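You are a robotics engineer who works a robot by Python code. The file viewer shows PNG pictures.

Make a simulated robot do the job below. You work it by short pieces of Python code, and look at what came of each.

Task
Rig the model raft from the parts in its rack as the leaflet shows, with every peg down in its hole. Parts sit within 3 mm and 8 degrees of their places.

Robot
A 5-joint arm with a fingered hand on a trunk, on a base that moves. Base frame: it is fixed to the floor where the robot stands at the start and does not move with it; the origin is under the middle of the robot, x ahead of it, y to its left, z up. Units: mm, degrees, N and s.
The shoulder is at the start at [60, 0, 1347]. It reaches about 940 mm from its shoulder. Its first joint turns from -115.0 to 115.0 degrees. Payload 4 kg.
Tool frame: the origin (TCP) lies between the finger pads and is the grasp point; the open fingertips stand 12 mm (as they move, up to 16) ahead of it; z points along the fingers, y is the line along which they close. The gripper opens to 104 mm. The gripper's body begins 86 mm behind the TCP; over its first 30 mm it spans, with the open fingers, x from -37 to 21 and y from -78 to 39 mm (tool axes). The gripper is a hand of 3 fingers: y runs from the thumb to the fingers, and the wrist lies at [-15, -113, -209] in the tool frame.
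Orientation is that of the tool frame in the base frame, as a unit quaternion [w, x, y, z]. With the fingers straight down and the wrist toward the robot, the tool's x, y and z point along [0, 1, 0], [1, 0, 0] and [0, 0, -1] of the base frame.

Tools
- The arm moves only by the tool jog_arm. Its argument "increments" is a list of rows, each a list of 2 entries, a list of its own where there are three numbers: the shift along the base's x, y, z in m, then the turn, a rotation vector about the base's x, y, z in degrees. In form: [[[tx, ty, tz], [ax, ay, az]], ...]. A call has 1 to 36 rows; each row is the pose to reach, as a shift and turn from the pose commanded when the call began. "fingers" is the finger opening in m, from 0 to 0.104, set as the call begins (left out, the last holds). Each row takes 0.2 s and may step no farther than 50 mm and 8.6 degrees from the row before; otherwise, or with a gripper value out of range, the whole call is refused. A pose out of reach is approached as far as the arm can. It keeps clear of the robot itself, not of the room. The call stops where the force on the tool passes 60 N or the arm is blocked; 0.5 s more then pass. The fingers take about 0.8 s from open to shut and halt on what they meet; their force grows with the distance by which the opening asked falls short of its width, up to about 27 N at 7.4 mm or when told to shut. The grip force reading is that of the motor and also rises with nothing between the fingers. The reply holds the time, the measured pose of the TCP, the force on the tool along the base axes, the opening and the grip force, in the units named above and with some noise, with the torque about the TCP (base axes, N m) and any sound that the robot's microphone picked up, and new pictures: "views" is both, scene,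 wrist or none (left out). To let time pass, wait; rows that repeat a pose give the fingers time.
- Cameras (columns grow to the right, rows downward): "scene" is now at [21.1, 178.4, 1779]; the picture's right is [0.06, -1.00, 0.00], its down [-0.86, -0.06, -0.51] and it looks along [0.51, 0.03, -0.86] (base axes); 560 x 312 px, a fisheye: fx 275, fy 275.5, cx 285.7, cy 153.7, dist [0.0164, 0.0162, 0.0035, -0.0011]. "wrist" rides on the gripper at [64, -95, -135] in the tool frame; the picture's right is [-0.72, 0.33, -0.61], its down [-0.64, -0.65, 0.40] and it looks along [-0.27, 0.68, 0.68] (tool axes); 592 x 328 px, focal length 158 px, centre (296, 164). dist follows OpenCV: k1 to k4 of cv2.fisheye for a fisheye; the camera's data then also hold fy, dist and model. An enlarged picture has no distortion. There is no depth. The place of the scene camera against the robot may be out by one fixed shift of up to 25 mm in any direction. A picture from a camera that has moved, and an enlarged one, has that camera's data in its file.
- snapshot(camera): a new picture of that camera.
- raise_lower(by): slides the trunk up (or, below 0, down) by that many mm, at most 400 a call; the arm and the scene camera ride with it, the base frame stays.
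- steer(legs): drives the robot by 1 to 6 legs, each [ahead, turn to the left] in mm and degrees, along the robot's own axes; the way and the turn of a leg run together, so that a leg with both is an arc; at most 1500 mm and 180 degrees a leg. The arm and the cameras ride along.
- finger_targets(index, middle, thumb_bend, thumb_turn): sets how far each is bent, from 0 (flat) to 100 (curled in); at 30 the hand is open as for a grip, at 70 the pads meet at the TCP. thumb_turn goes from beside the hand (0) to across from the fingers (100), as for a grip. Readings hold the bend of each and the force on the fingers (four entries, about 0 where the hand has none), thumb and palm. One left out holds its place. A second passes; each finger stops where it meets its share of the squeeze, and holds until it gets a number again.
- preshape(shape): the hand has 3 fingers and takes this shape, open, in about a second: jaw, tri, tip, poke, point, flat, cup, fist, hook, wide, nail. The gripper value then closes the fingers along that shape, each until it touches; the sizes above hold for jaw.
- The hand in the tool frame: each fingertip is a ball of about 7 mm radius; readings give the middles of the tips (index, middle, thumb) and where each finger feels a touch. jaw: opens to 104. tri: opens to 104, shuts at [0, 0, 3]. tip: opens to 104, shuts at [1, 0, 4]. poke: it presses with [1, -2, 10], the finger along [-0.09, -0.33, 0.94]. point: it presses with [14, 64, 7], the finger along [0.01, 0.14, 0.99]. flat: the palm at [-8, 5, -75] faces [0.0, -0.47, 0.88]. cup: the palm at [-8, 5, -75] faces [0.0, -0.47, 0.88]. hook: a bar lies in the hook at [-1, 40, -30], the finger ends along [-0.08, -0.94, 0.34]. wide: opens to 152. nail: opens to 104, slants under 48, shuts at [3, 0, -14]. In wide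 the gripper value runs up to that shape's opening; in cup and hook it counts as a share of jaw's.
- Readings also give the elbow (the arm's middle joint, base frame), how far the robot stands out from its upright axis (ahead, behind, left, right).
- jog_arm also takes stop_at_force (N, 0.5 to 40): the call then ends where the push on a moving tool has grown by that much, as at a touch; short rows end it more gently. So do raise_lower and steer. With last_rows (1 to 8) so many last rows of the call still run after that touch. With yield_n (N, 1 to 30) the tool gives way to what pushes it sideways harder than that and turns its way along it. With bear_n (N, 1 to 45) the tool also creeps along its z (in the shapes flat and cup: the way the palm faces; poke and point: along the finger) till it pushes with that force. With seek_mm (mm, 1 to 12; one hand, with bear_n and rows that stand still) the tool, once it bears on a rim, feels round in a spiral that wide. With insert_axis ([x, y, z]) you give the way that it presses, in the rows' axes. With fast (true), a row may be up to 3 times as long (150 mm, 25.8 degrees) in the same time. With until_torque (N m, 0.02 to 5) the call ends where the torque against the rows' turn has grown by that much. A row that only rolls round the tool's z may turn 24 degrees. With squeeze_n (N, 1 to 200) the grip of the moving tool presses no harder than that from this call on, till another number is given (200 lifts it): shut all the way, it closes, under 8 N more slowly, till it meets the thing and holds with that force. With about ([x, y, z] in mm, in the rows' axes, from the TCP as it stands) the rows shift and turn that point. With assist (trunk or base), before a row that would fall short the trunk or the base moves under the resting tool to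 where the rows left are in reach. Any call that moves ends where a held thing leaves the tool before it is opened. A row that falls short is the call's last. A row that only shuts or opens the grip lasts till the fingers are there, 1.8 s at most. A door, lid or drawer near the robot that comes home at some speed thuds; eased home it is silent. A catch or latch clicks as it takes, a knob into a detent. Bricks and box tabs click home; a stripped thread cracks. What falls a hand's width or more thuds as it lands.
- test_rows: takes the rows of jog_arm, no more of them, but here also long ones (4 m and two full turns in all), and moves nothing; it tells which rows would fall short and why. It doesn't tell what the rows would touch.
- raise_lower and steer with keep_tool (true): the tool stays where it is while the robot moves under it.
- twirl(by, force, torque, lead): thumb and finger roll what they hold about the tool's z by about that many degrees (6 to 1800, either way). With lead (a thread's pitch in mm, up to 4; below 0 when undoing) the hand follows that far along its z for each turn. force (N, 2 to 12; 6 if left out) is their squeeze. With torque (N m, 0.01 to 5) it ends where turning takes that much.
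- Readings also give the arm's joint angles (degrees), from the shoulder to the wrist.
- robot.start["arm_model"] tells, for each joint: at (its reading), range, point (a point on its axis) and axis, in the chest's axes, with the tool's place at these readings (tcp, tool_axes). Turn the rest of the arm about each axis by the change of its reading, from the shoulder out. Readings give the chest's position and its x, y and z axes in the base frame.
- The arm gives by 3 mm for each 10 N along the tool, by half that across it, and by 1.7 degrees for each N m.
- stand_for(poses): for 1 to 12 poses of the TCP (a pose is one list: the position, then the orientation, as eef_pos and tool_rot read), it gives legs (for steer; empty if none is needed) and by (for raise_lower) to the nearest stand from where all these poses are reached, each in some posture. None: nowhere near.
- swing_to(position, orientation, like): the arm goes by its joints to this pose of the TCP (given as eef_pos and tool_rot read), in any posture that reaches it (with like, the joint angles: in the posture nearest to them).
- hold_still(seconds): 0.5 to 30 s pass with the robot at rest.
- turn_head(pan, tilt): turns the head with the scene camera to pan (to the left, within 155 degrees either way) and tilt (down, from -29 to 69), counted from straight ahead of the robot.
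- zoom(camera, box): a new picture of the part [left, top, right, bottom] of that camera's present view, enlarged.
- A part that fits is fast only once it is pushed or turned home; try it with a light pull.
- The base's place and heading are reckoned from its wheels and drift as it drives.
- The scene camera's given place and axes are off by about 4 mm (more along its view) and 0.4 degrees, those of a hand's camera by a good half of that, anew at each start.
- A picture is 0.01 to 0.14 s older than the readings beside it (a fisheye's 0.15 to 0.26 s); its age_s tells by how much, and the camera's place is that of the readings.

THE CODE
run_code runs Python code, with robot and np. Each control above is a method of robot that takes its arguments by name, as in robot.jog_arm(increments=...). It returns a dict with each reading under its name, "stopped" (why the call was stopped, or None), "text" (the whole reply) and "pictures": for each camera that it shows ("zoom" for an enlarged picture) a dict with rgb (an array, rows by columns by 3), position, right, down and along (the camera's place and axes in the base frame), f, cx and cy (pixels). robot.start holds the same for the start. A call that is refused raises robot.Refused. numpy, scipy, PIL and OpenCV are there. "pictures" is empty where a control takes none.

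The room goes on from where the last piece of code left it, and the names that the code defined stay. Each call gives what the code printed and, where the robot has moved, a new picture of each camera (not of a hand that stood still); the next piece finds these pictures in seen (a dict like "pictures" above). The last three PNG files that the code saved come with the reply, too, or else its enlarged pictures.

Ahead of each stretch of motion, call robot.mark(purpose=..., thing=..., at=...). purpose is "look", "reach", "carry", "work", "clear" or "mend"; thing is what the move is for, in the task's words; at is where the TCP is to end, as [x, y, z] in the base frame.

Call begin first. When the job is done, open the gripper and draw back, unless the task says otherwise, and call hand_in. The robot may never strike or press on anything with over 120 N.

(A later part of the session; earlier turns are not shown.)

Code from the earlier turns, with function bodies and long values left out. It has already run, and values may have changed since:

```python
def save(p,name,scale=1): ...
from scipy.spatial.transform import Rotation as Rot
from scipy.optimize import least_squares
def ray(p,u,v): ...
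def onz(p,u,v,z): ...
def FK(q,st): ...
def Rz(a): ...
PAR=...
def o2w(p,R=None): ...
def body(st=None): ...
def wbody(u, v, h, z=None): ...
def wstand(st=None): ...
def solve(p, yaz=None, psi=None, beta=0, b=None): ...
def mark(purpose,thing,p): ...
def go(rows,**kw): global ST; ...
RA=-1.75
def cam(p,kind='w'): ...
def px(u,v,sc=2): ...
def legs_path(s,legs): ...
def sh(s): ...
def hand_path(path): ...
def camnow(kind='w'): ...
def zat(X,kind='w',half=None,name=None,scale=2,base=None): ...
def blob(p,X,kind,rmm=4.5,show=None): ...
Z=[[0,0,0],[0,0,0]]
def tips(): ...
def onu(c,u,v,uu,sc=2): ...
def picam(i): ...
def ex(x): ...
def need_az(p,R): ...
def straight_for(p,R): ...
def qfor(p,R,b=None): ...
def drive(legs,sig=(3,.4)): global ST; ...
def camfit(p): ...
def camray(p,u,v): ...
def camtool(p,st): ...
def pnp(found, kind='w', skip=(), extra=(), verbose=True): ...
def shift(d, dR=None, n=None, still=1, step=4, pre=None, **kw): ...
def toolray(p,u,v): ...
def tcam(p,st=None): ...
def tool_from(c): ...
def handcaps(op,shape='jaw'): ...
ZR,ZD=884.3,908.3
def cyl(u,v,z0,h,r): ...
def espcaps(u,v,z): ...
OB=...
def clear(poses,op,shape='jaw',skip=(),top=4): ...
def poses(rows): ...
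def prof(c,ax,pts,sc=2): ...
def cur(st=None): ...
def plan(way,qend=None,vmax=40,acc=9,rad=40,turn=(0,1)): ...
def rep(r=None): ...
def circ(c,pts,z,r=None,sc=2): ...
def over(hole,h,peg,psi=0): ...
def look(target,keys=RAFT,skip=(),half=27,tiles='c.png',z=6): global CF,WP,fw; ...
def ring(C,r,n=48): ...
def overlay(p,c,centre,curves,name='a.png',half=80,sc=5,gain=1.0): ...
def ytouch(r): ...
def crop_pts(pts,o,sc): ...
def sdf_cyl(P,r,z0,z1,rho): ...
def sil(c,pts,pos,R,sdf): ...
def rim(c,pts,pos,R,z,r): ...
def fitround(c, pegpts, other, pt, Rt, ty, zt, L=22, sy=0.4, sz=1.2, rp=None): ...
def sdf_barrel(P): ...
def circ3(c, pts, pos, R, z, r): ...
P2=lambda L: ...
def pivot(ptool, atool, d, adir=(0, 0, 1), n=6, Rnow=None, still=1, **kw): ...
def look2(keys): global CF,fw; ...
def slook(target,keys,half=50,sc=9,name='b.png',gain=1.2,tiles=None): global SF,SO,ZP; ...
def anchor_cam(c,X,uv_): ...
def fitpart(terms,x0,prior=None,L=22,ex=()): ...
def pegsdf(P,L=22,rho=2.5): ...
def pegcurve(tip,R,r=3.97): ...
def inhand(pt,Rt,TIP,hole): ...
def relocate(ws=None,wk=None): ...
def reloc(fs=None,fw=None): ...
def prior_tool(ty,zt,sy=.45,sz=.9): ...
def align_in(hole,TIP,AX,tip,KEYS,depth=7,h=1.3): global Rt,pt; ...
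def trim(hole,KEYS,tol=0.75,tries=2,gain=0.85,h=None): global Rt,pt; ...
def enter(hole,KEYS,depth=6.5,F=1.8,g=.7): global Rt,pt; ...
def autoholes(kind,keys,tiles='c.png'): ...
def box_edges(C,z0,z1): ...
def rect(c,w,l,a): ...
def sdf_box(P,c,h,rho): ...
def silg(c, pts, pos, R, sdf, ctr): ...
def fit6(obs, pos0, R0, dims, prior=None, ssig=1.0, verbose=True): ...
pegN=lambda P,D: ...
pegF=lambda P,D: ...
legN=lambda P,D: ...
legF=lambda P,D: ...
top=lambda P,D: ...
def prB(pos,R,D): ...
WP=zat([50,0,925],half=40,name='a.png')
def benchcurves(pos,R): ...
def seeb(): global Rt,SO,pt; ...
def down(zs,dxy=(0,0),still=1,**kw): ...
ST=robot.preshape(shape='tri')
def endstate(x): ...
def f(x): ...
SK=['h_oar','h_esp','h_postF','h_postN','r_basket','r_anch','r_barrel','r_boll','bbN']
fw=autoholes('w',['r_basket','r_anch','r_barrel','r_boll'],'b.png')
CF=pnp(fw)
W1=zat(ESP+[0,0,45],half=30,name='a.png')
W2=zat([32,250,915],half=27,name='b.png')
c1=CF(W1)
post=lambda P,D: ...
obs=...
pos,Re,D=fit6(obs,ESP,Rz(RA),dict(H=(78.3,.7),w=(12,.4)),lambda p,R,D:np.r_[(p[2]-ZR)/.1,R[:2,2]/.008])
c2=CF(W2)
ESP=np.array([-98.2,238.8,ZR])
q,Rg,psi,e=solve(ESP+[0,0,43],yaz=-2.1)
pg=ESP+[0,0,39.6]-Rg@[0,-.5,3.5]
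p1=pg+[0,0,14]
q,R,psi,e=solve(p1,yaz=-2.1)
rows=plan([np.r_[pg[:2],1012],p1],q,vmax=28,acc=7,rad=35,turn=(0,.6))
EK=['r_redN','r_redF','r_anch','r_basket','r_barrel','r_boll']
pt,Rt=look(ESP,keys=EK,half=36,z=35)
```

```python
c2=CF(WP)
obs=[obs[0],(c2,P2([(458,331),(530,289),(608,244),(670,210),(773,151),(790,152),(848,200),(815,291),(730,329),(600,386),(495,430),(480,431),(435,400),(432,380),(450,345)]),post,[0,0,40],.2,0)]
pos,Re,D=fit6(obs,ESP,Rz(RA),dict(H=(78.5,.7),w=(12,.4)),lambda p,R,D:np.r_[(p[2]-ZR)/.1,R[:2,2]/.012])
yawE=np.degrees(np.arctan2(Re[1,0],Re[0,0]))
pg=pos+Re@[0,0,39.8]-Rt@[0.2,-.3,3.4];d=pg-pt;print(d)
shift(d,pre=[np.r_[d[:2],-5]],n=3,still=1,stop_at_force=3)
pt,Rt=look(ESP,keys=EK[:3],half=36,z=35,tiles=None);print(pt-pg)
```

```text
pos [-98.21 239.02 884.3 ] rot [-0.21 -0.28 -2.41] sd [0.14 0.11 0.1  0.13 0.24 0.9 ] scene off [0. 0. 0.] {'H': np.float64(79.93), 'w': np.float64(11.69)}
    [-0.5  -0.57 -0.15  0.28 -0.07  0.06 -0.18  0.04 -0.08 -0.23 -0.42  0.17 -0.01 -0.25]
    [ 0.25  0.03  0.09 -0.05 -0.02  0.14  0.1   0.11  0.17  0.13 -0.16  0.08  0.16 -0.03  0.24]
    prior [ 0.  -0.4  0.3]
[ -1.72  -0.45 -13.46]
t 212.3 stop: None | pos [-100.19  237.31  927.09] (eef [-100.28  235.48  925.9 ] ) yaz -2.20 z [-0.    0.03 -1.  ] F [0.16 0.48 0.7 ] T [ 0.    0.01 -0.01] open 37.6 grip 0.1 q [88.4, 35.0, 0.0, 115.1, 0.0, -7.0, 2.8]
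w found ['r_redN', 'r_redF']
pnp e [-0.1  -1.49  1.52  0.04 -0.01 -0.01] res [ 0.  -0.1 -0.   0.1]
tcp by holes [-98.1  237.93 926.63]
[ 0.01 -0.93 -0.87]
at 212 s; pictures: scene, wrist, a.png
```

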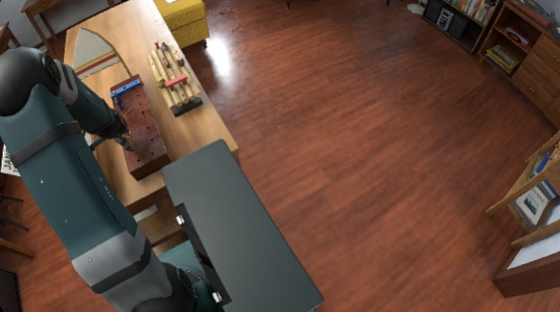

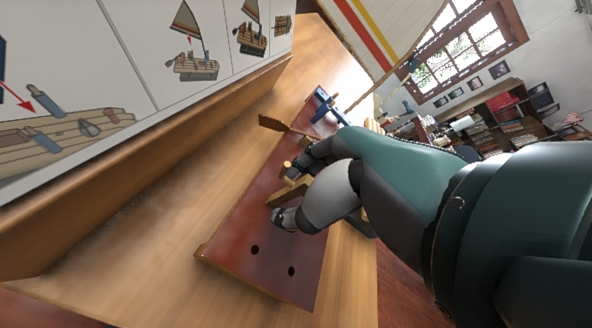

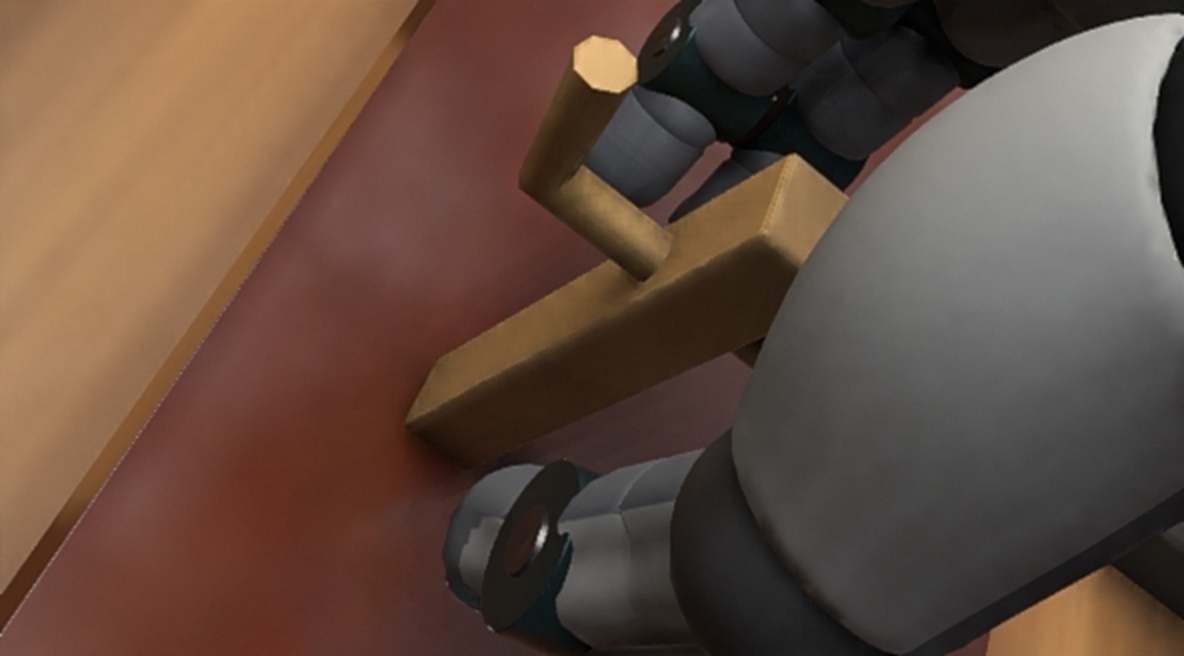

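```python
shift([0,.8,0],n=1,still=3,fingers=0.0,squeeze_n=7);tips()
pt,Rt=look(ESP,keys=EK[:3],half=36,z=35,tiles=None);print(pt-pg)
```

```text
t 213.6 stop: None | pos [-98.28 237.55 928.02] (eef [-99.24 236.49 927.4 ] ) yaz -2.13 z [-0.    0.03 -1.  ] F [-0.12  0.19  1.1 ] T [-0.03 -0.01  0.  ] open 7.7 grip 0.1 q [88.3, 35.0, 0.0, 115.0, 0.0, -6.8, 2.9]
  * mean force: [-0.29, 0.05, 0.4]
  * touch: [[6.2, 6.4, 4.3], [-5.6, 5.8, 5.3], [0.2, -6.5, 3.5]]
   tips [[8.8, 12.0, 3.7], [-8.8, 10.9, 3.9], [-0.2, -13.0, 3.0]] ff [0.5, 1.0, 0.0, 0.0, 1.4, 0.0] touch [[6.2, 6.4, 4.3], [-5.6, 5.8, 5.3], [0.2, -6.5, 3.5]]
w found ['r_redN', 'r_redF', 'r_anch']
pnp e [-0.87 -0.73  0.41  0.01 -0.02 -0.  ] res [ 0.1  0.1 -0.  -0.  -0.2 -0.1]
tcp by holes [-97.77 238.6  927.5 ]
[ 0.35 -0.26  0.  ]
at 214 s; pictures: scene, wrist, a.png
```

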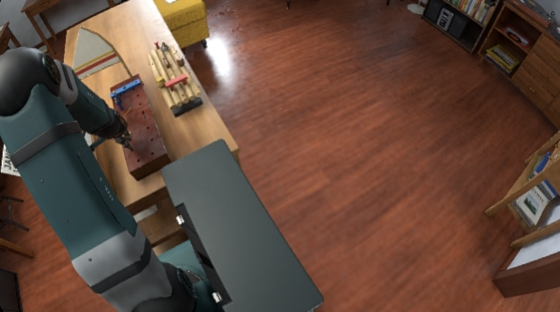

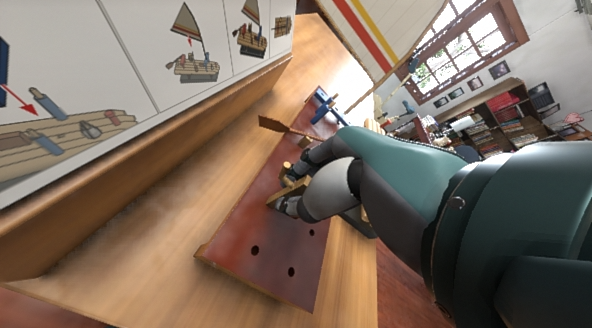

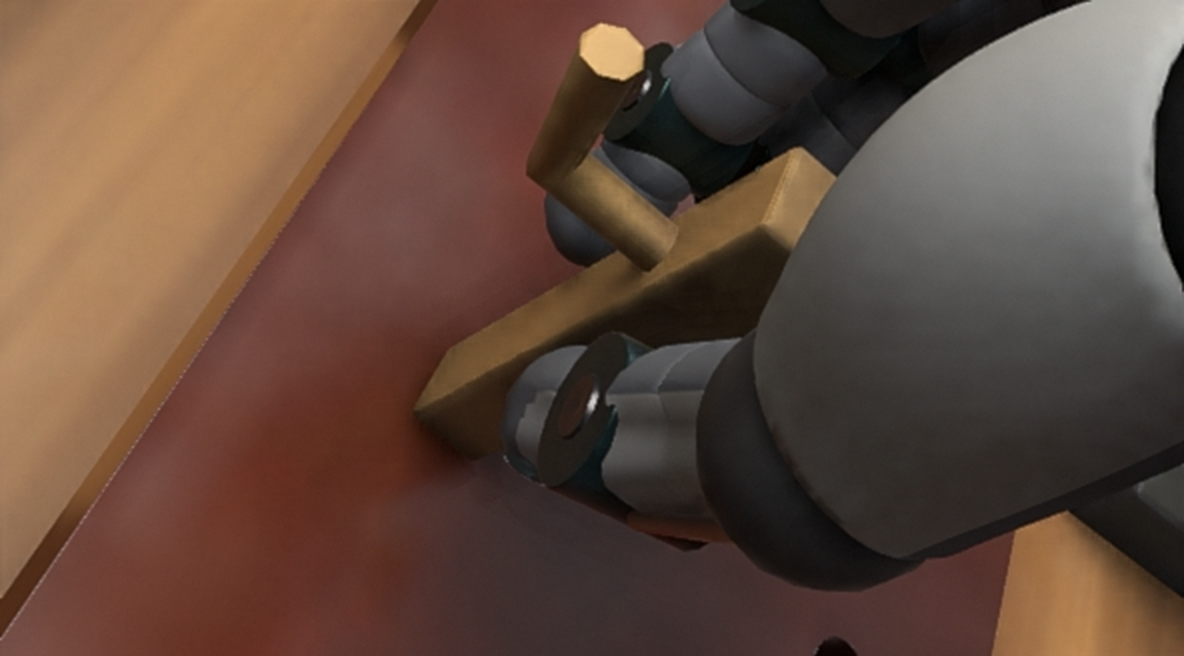

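```python
HE=dict(c=Rt.T@(pos-pt),R=Rt.T@Re);print(HE)
mark('carry','forked post',[140,0,ZD+43])
p0=cur()[0]
rows=plan([p0+[0,0,105]],None,vmax=30,acc=4)
go([Z]+rows if False else rows);tips()
pt,Rt=cur()
W1=zat(pt+Rt@[0,0,22],half=27,name='a.png');W2=zat(pt+Rt@[10,0,-15],half=27,name='b.png')
fs=autoholes('s',SK,None);SF=pnp(fs,'s')
ZP=zat(pt+Rt@[0,0,20],'s',half=24);SO=overlay(ZP,SF(ZP),pt+Rt@[0,0,20],[],half=150,sc=3,name='c.png',gain=1.4);print(SO)
```

```text
{'c': array([-0.82, -0.38, 43.19]), 'R': array([[-0.  ,  1.  ,  0.03],
       [ 1.  ,  0.01, -0.01],
       [-0.01,  0.03, -1.  ]])}
rows 10 ikerr 0.0 qmin [ 88.  22. 114.  -6.   3.] qmax [ 88.  35. 115.   7.   3.]
t 215.9 stop: None | pos [ -98.05  238.02 1033.6 ] (eef [ -98.91  234.46 1032.6 ] ) yaz -2.21 z [-0.    0.03 -1.  ] F [-0.04  0.14 -0.5 ] T [ 0.    0.   -0.04] open 6.9 grip 6.8 q [88.3, 21.9, 0.0, 113.8, 0.0, 7.5, 2.9]
  * touch: [[7.5, 7.3, 3.7], [-4.5, 5.0, 3.0], [0.9, -4.3, 3.3]]
   tips [[8.7, 10.9, 3.2], [-9.0, 6.2, 2.5], [-1.2, -9.6, 2.2]] ff [4.5, 1.0, 0.1, 0.0, 4.6, 0.1] touch [[7.5, 7.3, 3.7], [-4.5, 5.0, 3.0], [0.9, -4.3, 3.3]]
s found ['h_oar', 'h_esp', 'h_postF', 'h_postN', 'r_basket', 'r_anch', 'r_barrel', 'r_boll', 'bbN']
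pnp e [ 1.71  0.44  0.15 -0.02  0.07  0.02] res [ 0.3  0.2  0.2  0.  -0.   0.1  0.1 -0.   0.  -0.1  0.1  0.1 -0.2  0.1 -0.  -0.  -0.3 -0.2]
(138, 142)
at 216 s; pictures: scene, wrist, a.png, b.png, c.png
```

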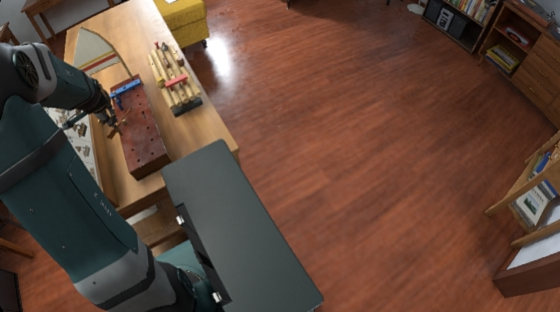

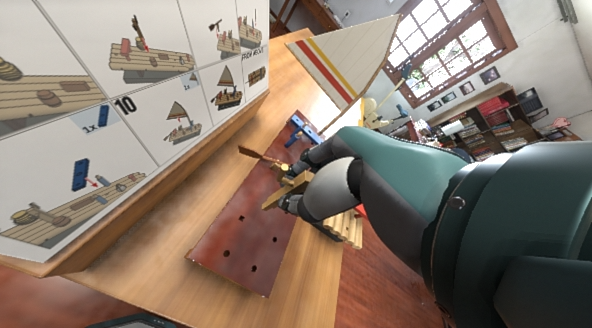

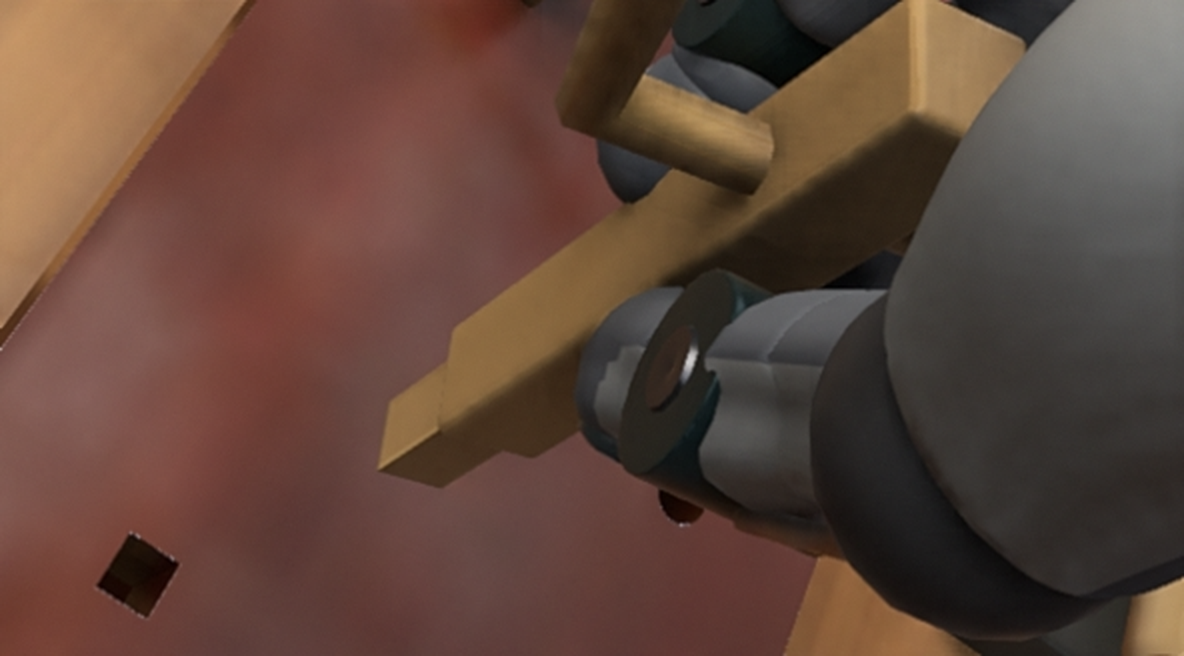

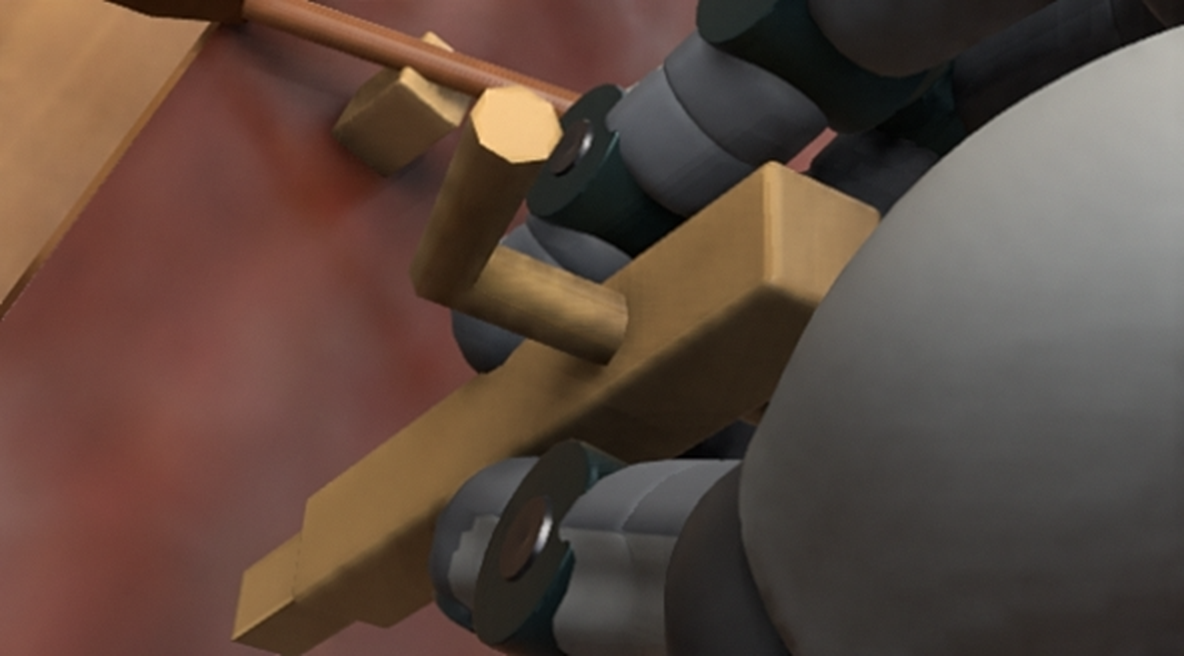

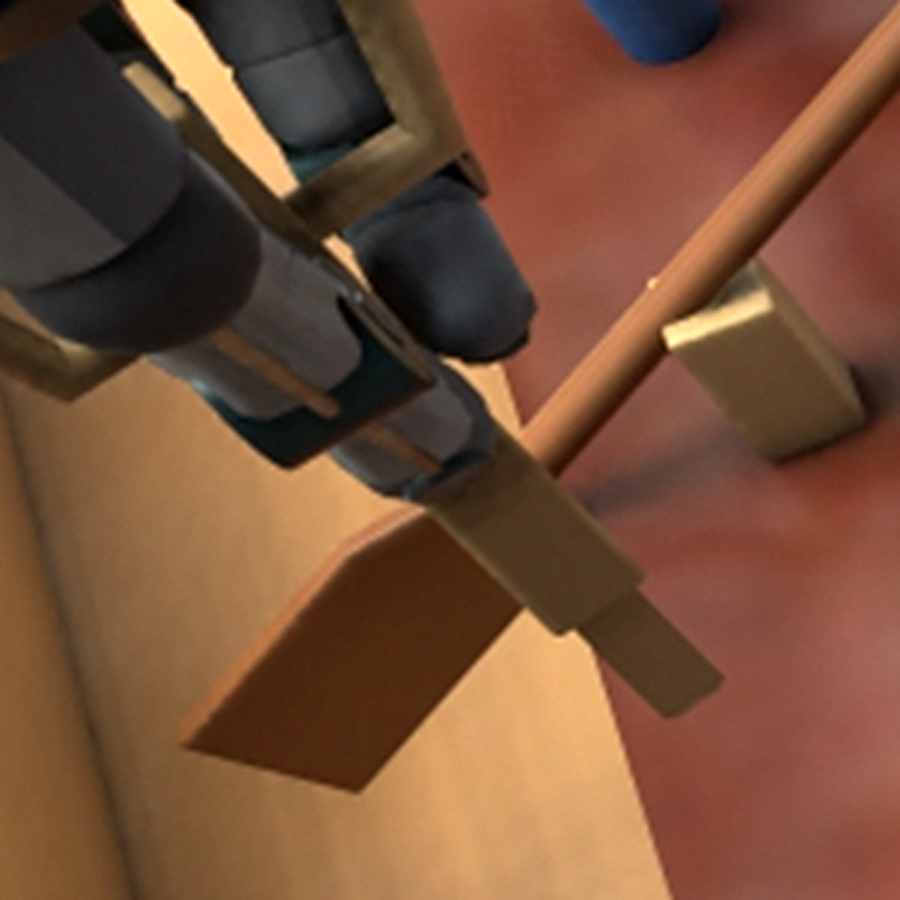

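```python
def sdf_cap(P,a,b,r):
    a=np.array(a,float);b=np.array(b,float);t=np.clip((P-a)@(b-a)/((b-a)@(b-a)),0,1);return np.linalg.norm(P-a-t[:,None]*(b-a),axis=1)-r
sqpeg=lambda P,D:sdf_box(P,[0,0,5-D['L']/2],[D['wp']/2,D['wp']/2,D['L']/2+5],.2)
barF=lambda P,D:sdf_cap(P,[0,0,D['zb']],[0,22,D['zb']],D['ra']);barN=lambda P,D:sdf_cap(P,[0,0,D['zb']],[0,-22,D['zb']],D['ra'])
pinF=lambda P,D:sdf_cap(P,[0,22,D['zb']],[0,D['yt'],77],D['ra'])
c1,c2,c3=cam(W1),cam(W2),SF(ZP)
obs=[(c1,P2([(443,367),(392,400),(388,410),(381,462),(385,471),(437,487),(448,484),(500,455)]),sqpeg,[0,0,-10],.2,0),
(c1,P2([(457,327),(530,274),(620,209),(672,170),(750,112),(830,53),(895,6),(452,338),(447,360),(510,453),(525,457),(540,453),(578,431),(830,283),(880,251),(960,8),(1020,41)]),post,[0,0,40],.2,0),
(c2,P2([(790,168),(870,205),(755,173),(610,278),(470,380),(312,495)]),post,[0,0,40],.2,0),
(c2,P2([(505,248),(560,268),(600,284),(470,315),(530,337),(600,362)]),barF,[0,12,56],.25,0),
(c2,P2([(462,135),(440,192),(418,250),(545,170),(520,210),(500,242)]),pinF,[0,25,66],.25,0),
(c3,crop_pts([(435,518),(480,562),(525,603),(555,631),(565,633),(640,586),(505,437),(560,492),(640,573)],SO,3),post,[0,0,15],.3,1),
(c3,crop_pts([(582,630),(620,668),(665,713),(678,715),(720,688),(642,597),(680,636),(720,677)],SO,3),sqpeg,[0,0,-10],.3,1)]
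DE=dict(H=(80,.5),w=(12,.3),wp=(7.7,.4),L=(20,.7),zb=(56.5,.7),ra=(3,.3),yt=(28,.4))
def prE(pos,R,D): return np.array([((Rt.T@(pos+R@[0,0,40]-pt))[2]-3.2)/.8])
pos,Re,D=fit6(obs,pt+Rt@HE['c'],Rz(15),DE,prE,ssig=1.5)
HE=dict(c=Rt.T@(pos-pt),R=Rt.T@Re);print(HE, 'grip pt',Rt.T@(pos+Re@[0,0,40]-pt))
z=zat([-98.2,239,ZR]);r=blob(z,[-98.2,239,ZR],'w',5.2);print(onz(cam(z),*r[0],ZR))
print([onz(c1,*px(*a),ZR) for a in [(133,532),(180,563),(146,617),(96,585)]])
```

```text
pos [-98.87 238.28 990.86] rot [-1.52  3.89 16.04] sd [0.35 0.24 0.65 0.15 0.29 0.74] scene off [-0.6  -0.15 -1.35] {'H': np.float64(79.98), 'w': np.float64(11.76), 'wp': np.float64(7.74), 'L': np.float64(18.92), 'zb': np.float64(58.08), 'ra': np.float64(3.08), 'yt': np.float64(27.78)}
    [ 0.01  0.3  -0.   -0.24 -0.19 -0.04  0.18  0.47]
    [-0.01 -0.04 -0.1  -0.02  0.05  0.09  0.05  0.07  0.22  0.14  0.1  -0.16 -0.09  0.15  0.    0.13 -0.25]
    [ 0.04  0.05 -0.03  0.03  0.06  0.11]
    [-0.11  0.08  0.1   0.08 -0.   -0.16]
    [ 0.19 -0.03 -0.3   0.37  0.06 -0.2 ]
    [-0.02 -0.03 -0.26 -0.37 -0.23  0.1  -0.5  -0.45 -0.47]
    [-0.47 -0.43 -0.38  0.    0.17 -0.13 -0.19 -0.25]
    prior [-0.4]
{'c': array([-0.93, -0.76, 42.73]), 'R': array([[ 0.31,  0.95,  0.07],
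       [ 0.95, -0.31,  0.06],
       [ 0.08,  0.04, -1.  ]])} grip pt [1.67 1.65 2.89]
[-99.27 238.45 884.3 ]
[array([-94.48, 242.27, 884.3 ]), array([-94.79, 233.91, 884.3 ]), array([-103.59,  234.33,  884.3 ]), array([-103.31,  242.96,  884.3 ])]
at 216 s; pictures: 1018_zoom.png
```

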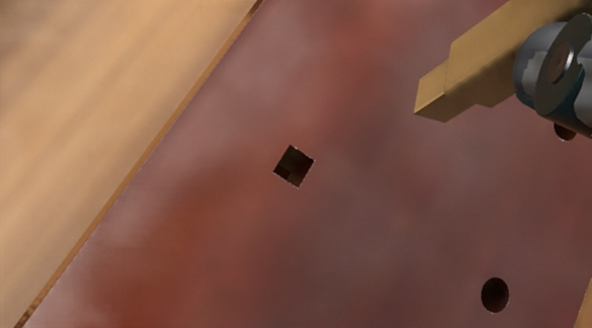

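```python
PAR['r_esp']=np.array([-98.2,239.0,ZR])
hole=np.array([140,0,ZD]);TIP=HE['c']+HE['R']@[0,0,-19.5];AX=HE['R'][:,2]
Rp=HE['R'].T
for h in (60,2,-20):
    p=hole+[0,0,h]-Rp@TIP;q,er=qfor(p,Rp);print(p,q.round(1),er,'drive',straight_for(p,Rp))
def upright(p_tip,TIP,AX,adir=(0,0,1),b=None):
    b=b or body();q0=np.array(ST['joint angles'],float);x0=qfor(np.array(p_tip)-cur()[1]@TIP,cur()[1],b)[0][[0,1,3,5,6]]
    def f(x):
        p,R=o2w(*FK([x[0],x[1],0,x[2],0,x[3],x[4]],b));return np.r_[p+R@TIP-p_tip,100*(R@AX-adir)]
    x=least_squares(f,x0).x;q=np.array([x[0],x[1],0,x[2],0,x[3],x[4]]);p,R=o2w(*FK(q,b));return p,R,q
p,R,q=upright(hole+[0,0,2],TIP,AX);print(p,q,Rot.from_matrix(R@HE['R']).as_rotvec(degrees=True))
clear([(p-[0,0,22],R)],30,'tri',skip=['esp'])
```

```text
[ 137.69   -1.2  1030.47] [105.2  73.1   0.   22.9   0.   43.5   3.3] [-1.51  0.46 -1.29] drive -47.17172714113298
[137.69  -1.2  972.47] [105.2  75.7   0.   27.1   0.   36.6   3.3] [-1.51  0.46 -1.29] drive -47.17172714113298
[137.69  -1.2  950.47] [105.2  77.7   0.   26.8   0.   34.9   3.3] [-1.51  0.46 -1.29] drive -47.17172714113298
[137.63  -1.06 972.47] [105.31  91.43   0.    -3.53   0.    51.5    5.76] [-0.   -0.   -3.22]
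clear [('barrel', (14.5, 'middle')), ('basket', (21.8, 'thumb')), ('cb', (25.8, 'index')), ('deck', (29.4, 'thumb'))]
at 216 s; pictures: none, as the robot has not moved
```

```python
s0=wstand();pT=hole+[0,0,2]-Rp@TIP;az,wr=need_az(pT,Rp);print(az,wr)
def f(x):
    s=legs_path(s0,[[x[0],-14]])[-1];d=wr[:2]-sh(s);return [np.degrees(np.arctan2(d[1],d[0]))-az]
a=least_squares(f,[-45]).x[0];P=legs_path(s0,[[a,-14]]);print(a,P[-1],qfor(pT,Rp,wbody(*P[-1])),hand_path(P)[-1])
drive([[round(a,1),-14]])
fs=autoholes('s',['h_oar','h_esp','h_postF','h_postN','r_basket','r_anch','r_barrel','r_boll','bbN','r_redN','r_redF'],'c.png')
fw=autoholes('w',['h_oar','r_basket','r_anch','r_barrel','r_boll','r_redN','r_redF'],'b.png');tips()
```

```text
-13.726565971549732 [   9.24   11.15 1173.06]
-47.72378020530174 [-660.3   112.97   74.33] (array([88.06, 67.39,  0.  , 43.48,  0.  , 28.52,  5.75]), array([ 0., -0.,  0.])) [-102.85   54.36 1033.6 ]
t 217.9 stop: None | pos [-101.19   57.97 1034.07] (eef [-103.35   57.74 1032.6 ] ) yaz -15.70 z [ 0.    0.03 -1.  ] F [ 0.43  0.56 -0.3 ] T [ 0.01 -0.   -0.04] open 7.3 grip 7.1 q [88.3, 21.8, 0.0, 113.8, 0.0, 7.5, 2.8]
stand [-653.5   109.21   74.93] clear [407.77]
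s found ['h_oar', 'h_esp', 'h_postN', 'r_basket', 'r_anch', 'r_barrel', 'r_boll', 'r_redN']
w found ['r_basket', 'r_anch', 'r_barrel', 'r_boll', 'r_redN']
   tips [[7.8, 10.5, 3.8], [-9.2, 6.3, 2.7], [0.3, -10.0, 2.2]] ff [5.4, 1.1, 0.0, 0.1, 5.2, 0.1] touch [[7.0, 6.5, 3.4], [-4.2, 4.9, 2.5], [1.0, -3.8, 2.9]]
at 218 s; pictures: scene, wrist, c.png, b.png
```

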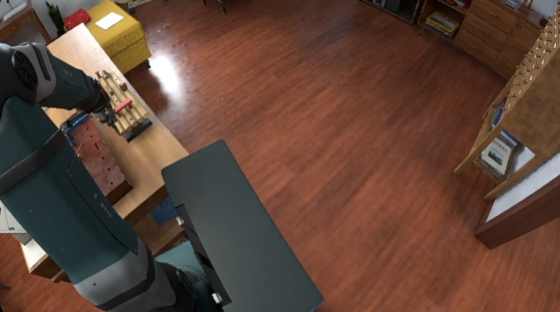

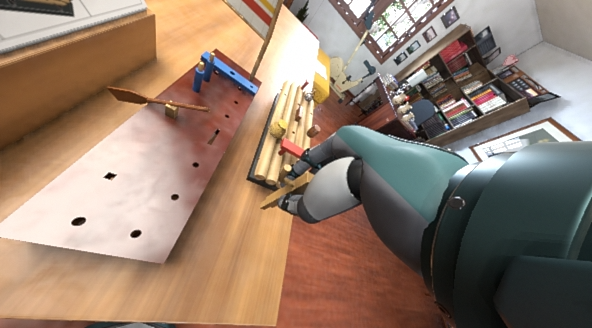

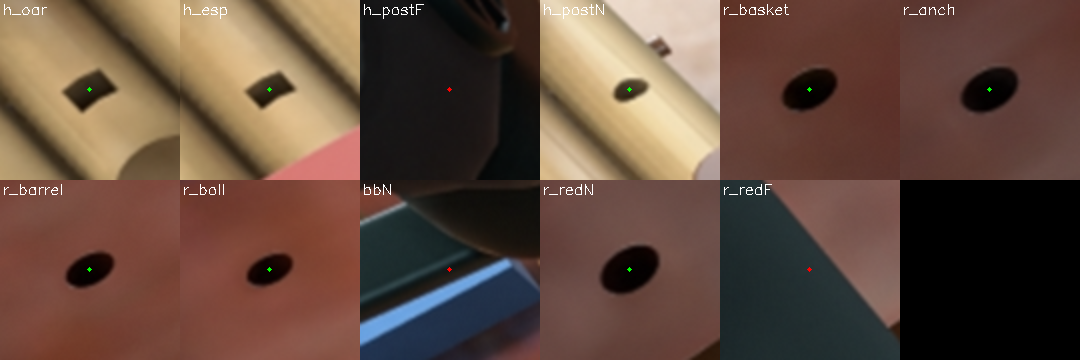

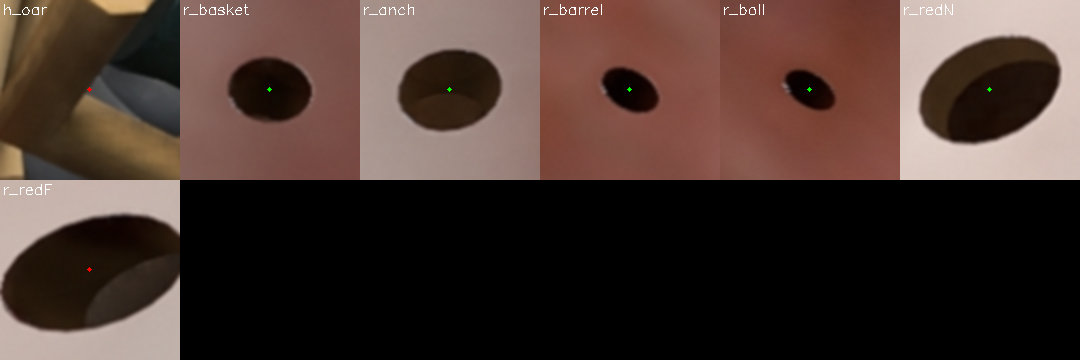

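```python
reloc(fs,fw)
ph=hole+[0,0,12]-Rp@TIP;q,er=qfor(ph,Rp);print(q,er)
rows=plan([np.r_[ph[:2],1032],ph],q,vmax=36,acc=7,rad=40,turn=(0,.8))
PS=poses(rows);clear(PS,10,'tri',skip=['esp']);T=np.array([p+R@TIP for p,R in PS]);print(T[::3].round())
go(rows+[rows[-1]]);tips()
K2=['h_oar','h_esp','h_postF','h_postN','h_mast','r_basket','r_anch','r_barrel','r_boll']
pt,Rt=look(hole,keys=K2,half=27,z=26);save(camnow('w'),'b.png',2)
```

```text
rms [0.64, 0.49] last e [-0.55 -0.48  0.04  0.01 -0.04  0.03] [ 0.68 -0.07  0.29  0.03  0.15  0.01]
sshift [  0.46  -0.29 -21.97]; scam [-4.24  0.65 -0.27 -0.07 -0.23 -0.23]; wcam [ 1.59 -1.21 -0.69 -0.3  -0.1  -0.05]; zd [908.1]; zr [884.06]; dv [25.97]; T9 [-168.12 -607.26   60.15]; 
tcp [-101.84   57.4  1034.07] stand [-654.08  109.41   74.85] [408.36]
[88.31 64.57  0.   47.1   0.   27.73  5.86] [ 0.07 -0.02  0.06]
rows 12 ikerr 0.0 qmin [88. 23. 46.  8.  3.] qmax [ 88.  65. 112.  30.   6.]
clear [('barrel', (37.9, 'middle')), ('basket', (43.8, 'thumb')), ('cb', (54.9, 'index')), ('deck', (62.0, 'thumb'))]
[[-104.   57.  972.]
 [ -90.   54.  972.]
 [ -63.   48.  972.]
 [ -17.   37.  971.]
 [  36.   25.  971.]
 [  89.   12.  970.]
 [ 130.    2.  960.]
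 [ 139.    0.  934.]
 [ 140.   -0.  920.]]
t 220.7 stop: None | pos [136.11  -1.46 982.27] (eef [134.04  -2.18 981.1 ] ) yaz -18.52 z [ 0.08  0.04 -1.  ] F [0.55 0.15 0.1 ] T [-0.03 -0.04  0.  ] open 7.5 grip 7.0 q [88.6, 65.1, 0.0, 46.3, 0.0, 28.1, 5.9]
  * touch: [[7.2, 7.6, 3.2], [-4.1, 4.5, 2.8], [1.6, -3.9, 1.9]]
   tips [[7.8, 10.8, 3.4], [-9.2, 6.3, 2.7], [0.3, -10.0, 2.2]] ff [5.4, 1.0, 0.0, 0.1, 5.1, 0.0] touch [[7.2, 7.6, 3.2], [-4.1, 4.5, 2.8], [1.6, -3.9, 1.9]]
w found ['h_postF', 'h_postN', 'h_mast']
pnp e [ 0.13 -0.4   0.11  0.    0.    0.01] res [ 0.1  0.  -0.   0.1 -0.  -0.1]
tcp by holes [136.5   -1.46 982.47]
at 221 s; pictures: scene, wrist, c.png, a.png, b.png
```

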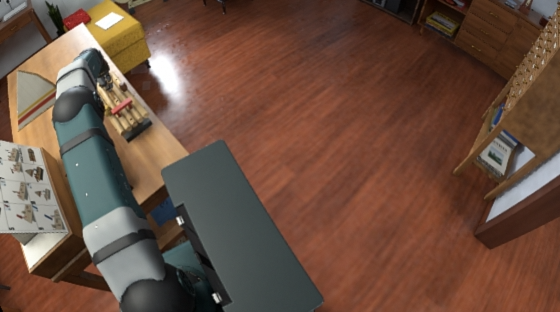

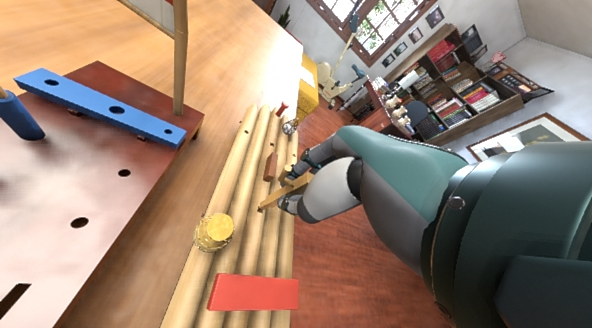

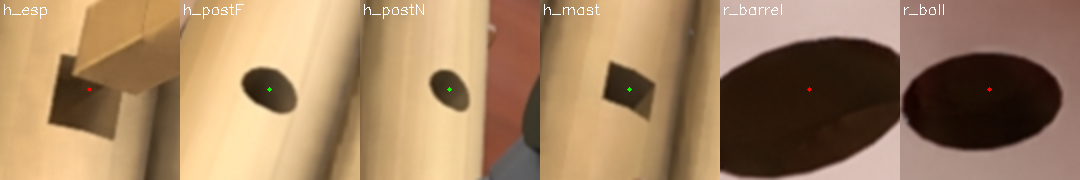

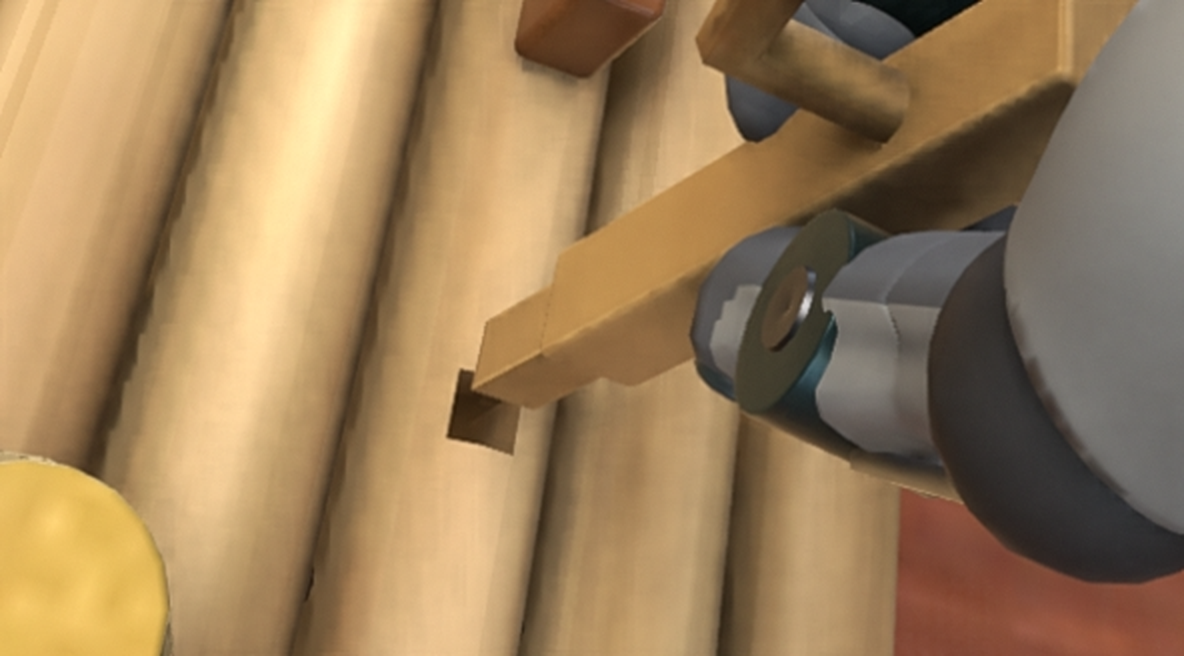

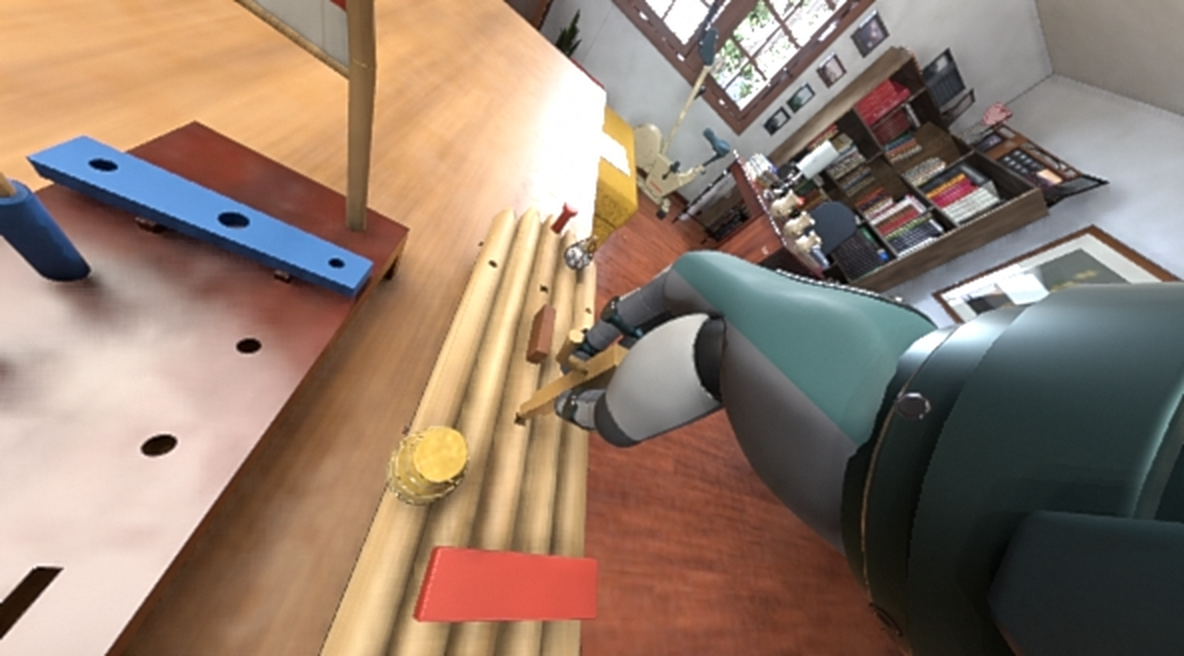

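```python
def sqcurves(pos,R,w=7.7,L=19.5,wb=11.8,hole=None):
    out=[(pos+box_edges(rect([0,0],w,w,0),-L,-L)@R.T,(0,0,255)),(pos+box_edges(rect([0,0],wb,wb,0),0,0)@R.T,(0,255,255))]
    if hole is not None: out.append((box_edges(rect(hole,8.3,8.3,0),ZD-.3,ZD-.3),(0,255,0)))
    return out
WO=overlay(WP,CF(WP),hole+[0,0,16],[],half=60,sc=8,name='a.png',gain=1.0);print(WO)
slook(hole+[0,0,16],['h_oar','h_postN','h_esp','r_redN','r_anch'],half=60,sc=8,name='b.png',gain=1.3,tiles='c.png');print(SO)
```

```text
(214, 122)
s found ['h_oar', 'h_postN', 'h_esp']
pnp e [ 1.42 -0.15  0.72  0.    0.1   0.02] res [ 0.3  0.   0.2 -0.  -0.3 -0. ]
(230, 233)
at 221 s; pictures: a.png, c.png, b.png
```

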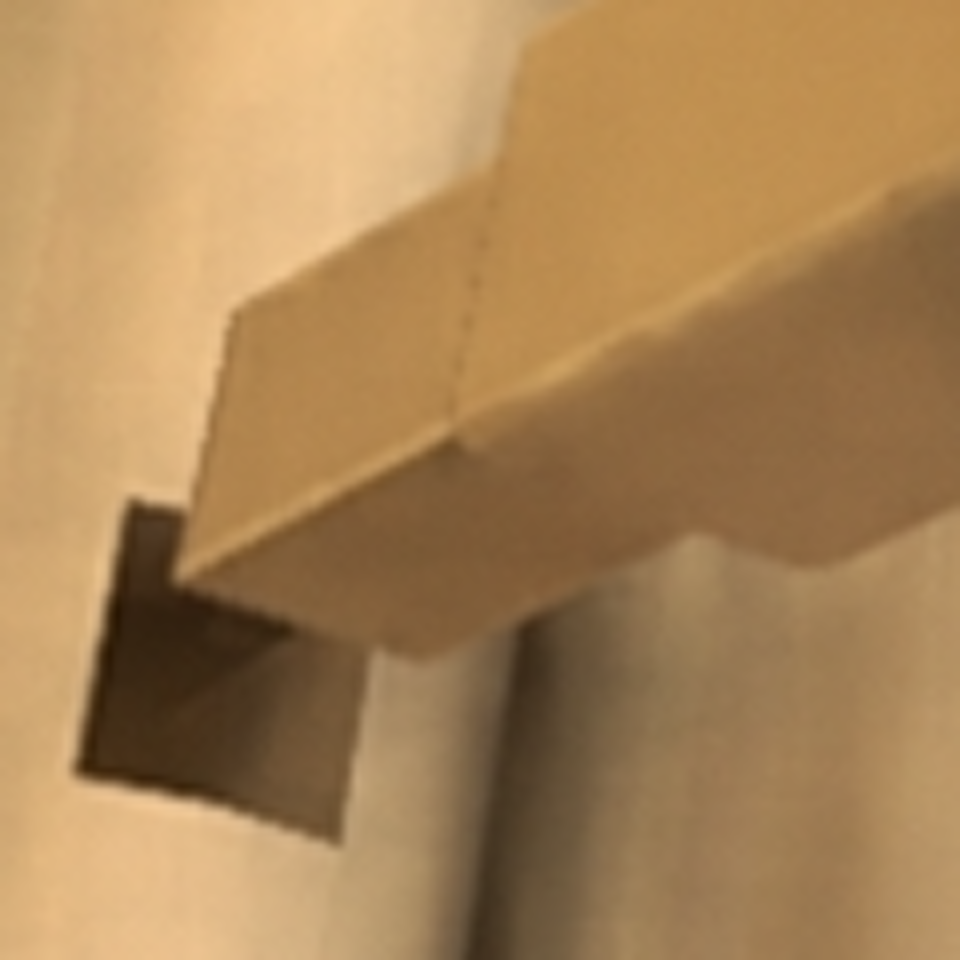

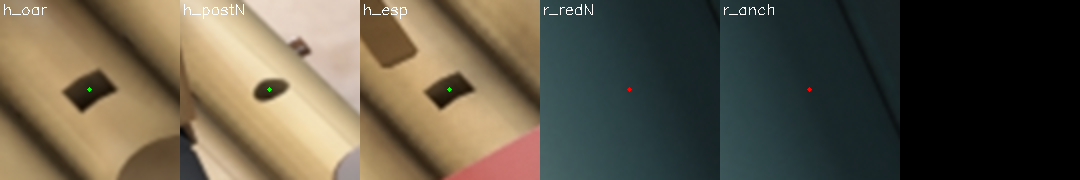

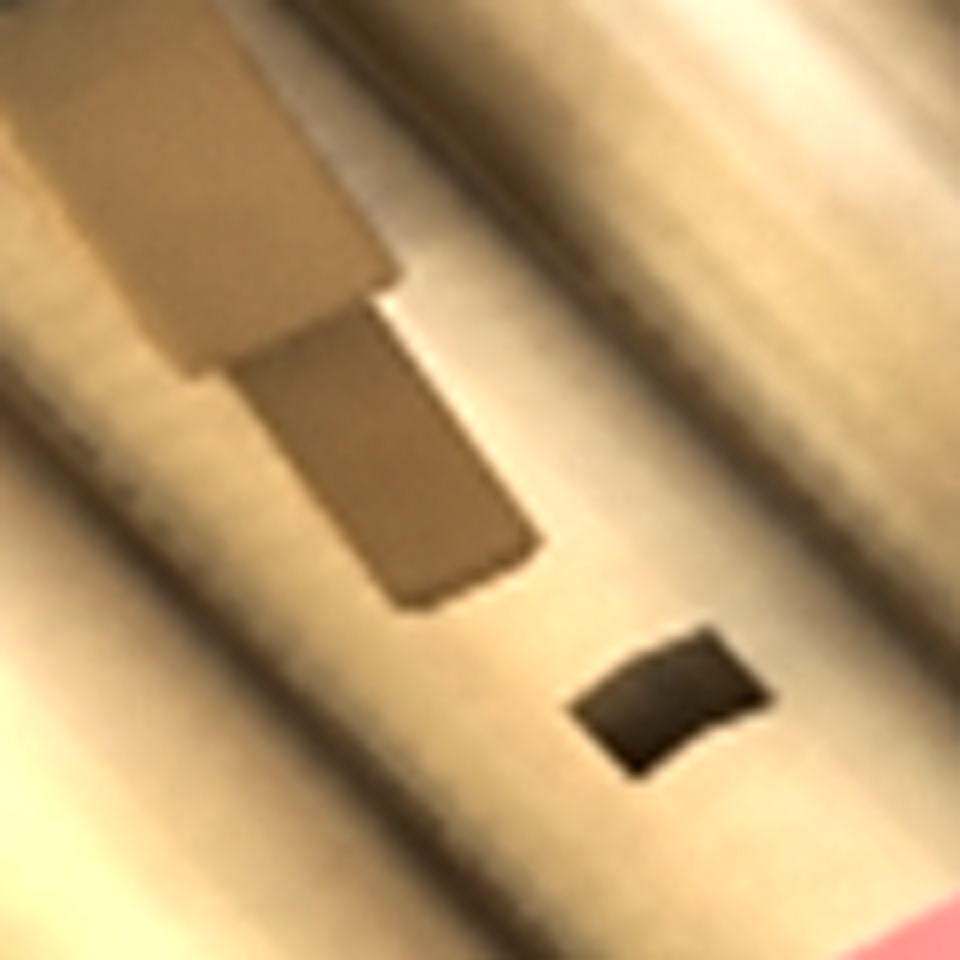

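```python
def chpeg(P,D):
    w=D['wp']/2;z=P[:,2]+D['L'];x=np.abs(P[:,0])-w;y=np.abs(P[:,1])-w
    return np.max([x,y,-z,P[:,2]-10,(x+D['c']-z)/1.414,(y+D['c']-z)/1.414],0)
cw,cs_=CF(WP),SF(ZP)
print([onz(cw,*a,ZD-.7).round(2) for a in crop_pts([(128,495),(75,775),(343,847)],WO,8)],onz(cw,*crop_pts([(205,797)],WO,8)[0],ZD))
print([onz(cs_,*a,ZD-.7).round(2) for a in crop_pts([(567,708),(710,624),(778,700),(637,781)],SO,8)])
obs=[(cw,crop_pts([(480,173),(360,239),(245,303),(228,325),(200,450),(178,570),(185,588),(300,626),(405,659),(435,657),(560,597),(690,537)],WO,8),chpeg,[0,0,-10],.1,0),
(cw,crop_pts([(532,42),(570,18),(518,70),(497,160),(720,540),(800,569),(830,566),(950,512)],WO,8),post,[0,0,10],.12,0),
(cw,P2([(650,200),(745,143),(800,108),(920,36),(970,5),(650,378),(690,358),(960,228),(990,213)]),post,[0,0,40],.2,0),
(cw,P2([(800,27),(850,49),(890,66),(780,95),(830,120),(870,139)]),barF,[0,12,56],.25,0),
(cs_,crop_pts([(230,382),(310,492),(390,597),(405,608),(435,607),(480,586),(525,565),(540,550),(535,527),(460,422),(382,312)],SO,8),chpeg,[0,0,-10],.15,1),
(cs_,crop_pts([(20,140),(110,265),(185,370),(200,377),(390,287),(395,262),(310,138),(230,20)],SO,8),post,[0,0,10],.2,1)]
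DE=dict(H=(80,.5),w=(11.9,.2),wp=(7.8,.3),L=(20,.5),zb=(57.5,.7),ra=(3,.2),c=(.9,.3))
pos,Re,D=fit6(obs,pt+Rt@HE['c'],Rt@HE['R'],DE,prE,ssig=.25)
print('old',pt+Rt@HE['c'])
HE=dict(c=Rt.T@(pos-pt),R=Rt.T@Re);print(HE,'tip',pos-Re[:,2]*D['L'])
```

```text
[array([144.  ,   4.04, 907.6 ]), array([135.54,   4.01, 907.6 ]), array([135.51,  -4.52, 907.6 ])] [135.63   0.26 908.3 ]
[array([144.03,   4.05, 907.6 ]), array([144.31,  -4.32, 907.6 ]), array([136.12,  -4.12, 907.6 ]), array([136.  ,   4.04, 907.6 ])]
pos [139.04   2.75 940.83] rot [ 3.64 -1.22 -1.89] sd [0.19 0.18 0.4  0.23 0.22 0.49] scene off [ 0.26 -0.46  0.42] {'H': np.float64(80.0), 'w': np.float64(11.65), 'wp': np.float64(7.76), 'L': np.float64(19.74), 'zb': np.float64(57.42), 'ra': np.float64(3.0), 'c': np.float64(1.19)}
    [ 0.    0.06  0.11  0.05  0.04 -0.1   0.01 -0.02 -0.1  -0.02  0.03  0.12]
    [-0.07 -0.13  0.11  0.16  0.03  0.03  0.    0.1 ]
    [-0.09 -0.07  0.1   0.11  0.19  0.01 -0.04  0.07  0.04]
    [-0.18 -0.    0.19 -0.1   0.03  0.06]
    [-0.05 -0.05  0.1  -0.11  0.07  0.07  0.06 -0.14 -0.13 -0.13 -0.11]
    [-0.74 -0.7  -0.15 -0.14 -0.32 -0.21 -0.09  0.06]
    prior [-1.6]
old [138.77  -0.2  939.8 ]
{'c': array([ 2.02, -1.38, 41.86]), 'R': array([[ 0.28,  0.96, -0.  ],
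       [ 0.96, -0.28,  0.06],
       [ 0.05, -0.02, -1.  ]])} tip [139.48   4.   921.13]
at 221 s; pictures: none, as the robot has not moved
```

```python
TIP=HE['c']+HE['R']@[0,0,-19.8];AX=HE['R'][:,2];hw=np.array([139.8,-.25,ZD])
tp=pt+Rt@TIP
adir=Rot.from_rotvec([.9,0,0],degrees=True).apply([0,0,1])
pivot(TIP,AX,hw+[0,0,1.8]-tp,adir=adir,n=4,Rnow=Rt,still=1);tips()
K2=['h_postF','h_postN','h_mast']
def seee(H,half=60,sc=8,z=12):
    global pt,Rt,WO
    pt,Rt=look(hole,keys=K2,half=27,z=26,tiles=None);pos,R=pt+Rt@H['c'],Rt@H['R']
    print('tip',pos+R@[0,0,-19.8],'rot',Rot.from_matrix(R).as_rotvec(degrees=True))
    WO=overlay(WP,CF(WP),hole+[0,0,z],sqcurves(pos,R,7.76-1.2,19.8-.6,11.7,hw),half=half,sc=sc,name='a.png')
seee(HE)
slook(hole+[0,0,10],['h_oar','h_postN'],half=60,sc=8,name='b.png',gain=1.3);print(WO,SO)
```

```text
q end [88.47 67.25 43.59 29.11  1.33]
t 221.8 stop: None | pos [138.89  -0.07 973.12] (eef [137.2  -3.3 971.7] ) yaz -14.57 z [ 0.06 -0.   -1.  ] F [ 0.09 -0.05 -0.4 ] T [0.01 0.03 0.01] open 3.9 grip 7.2 q [88.4, 67.0, 0.0, 44.0, 0.0, 28.6, 1.3]
  * touch: [[7.8, 6.3, 4.4], [-3.1, 4.3, 1.9], [2.6, -3.9, 2.9]]
   tips [[9.0, 11.0, 3.9], [-8.9, 6.5, 1.9], [-0.1, -10.2, 3.2]] ff [5.7, 0.4, 0.1, 0.0, 5.7, 0.0] touch [[7.8, 6.3, 4.4], [-3.1, 4.3, 1.9], [2.6, -3.9, 2.9]]
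w found ['h_postF', 'h_mast']
pnp e [ 0.67  0.79  1.27 -0.02  0.01  0.01] res [ 0.2  0.  -0.2  0. ]
tcp by holes [139.1   -1.55 972.37]
tip [140.94   0.86 910.73] rot [ 0.67 -0.32  1.87]
s found ['h_oar', 'h_postN']
pnp e [ 1.39 -0.2   0.79  0.01  0.11  0.03] res [ 0.1  0.   0.1 -0.1]
(196, 117) (226, 233)
at 222 s; pictures: scene, wrist, a.png, b.png
```

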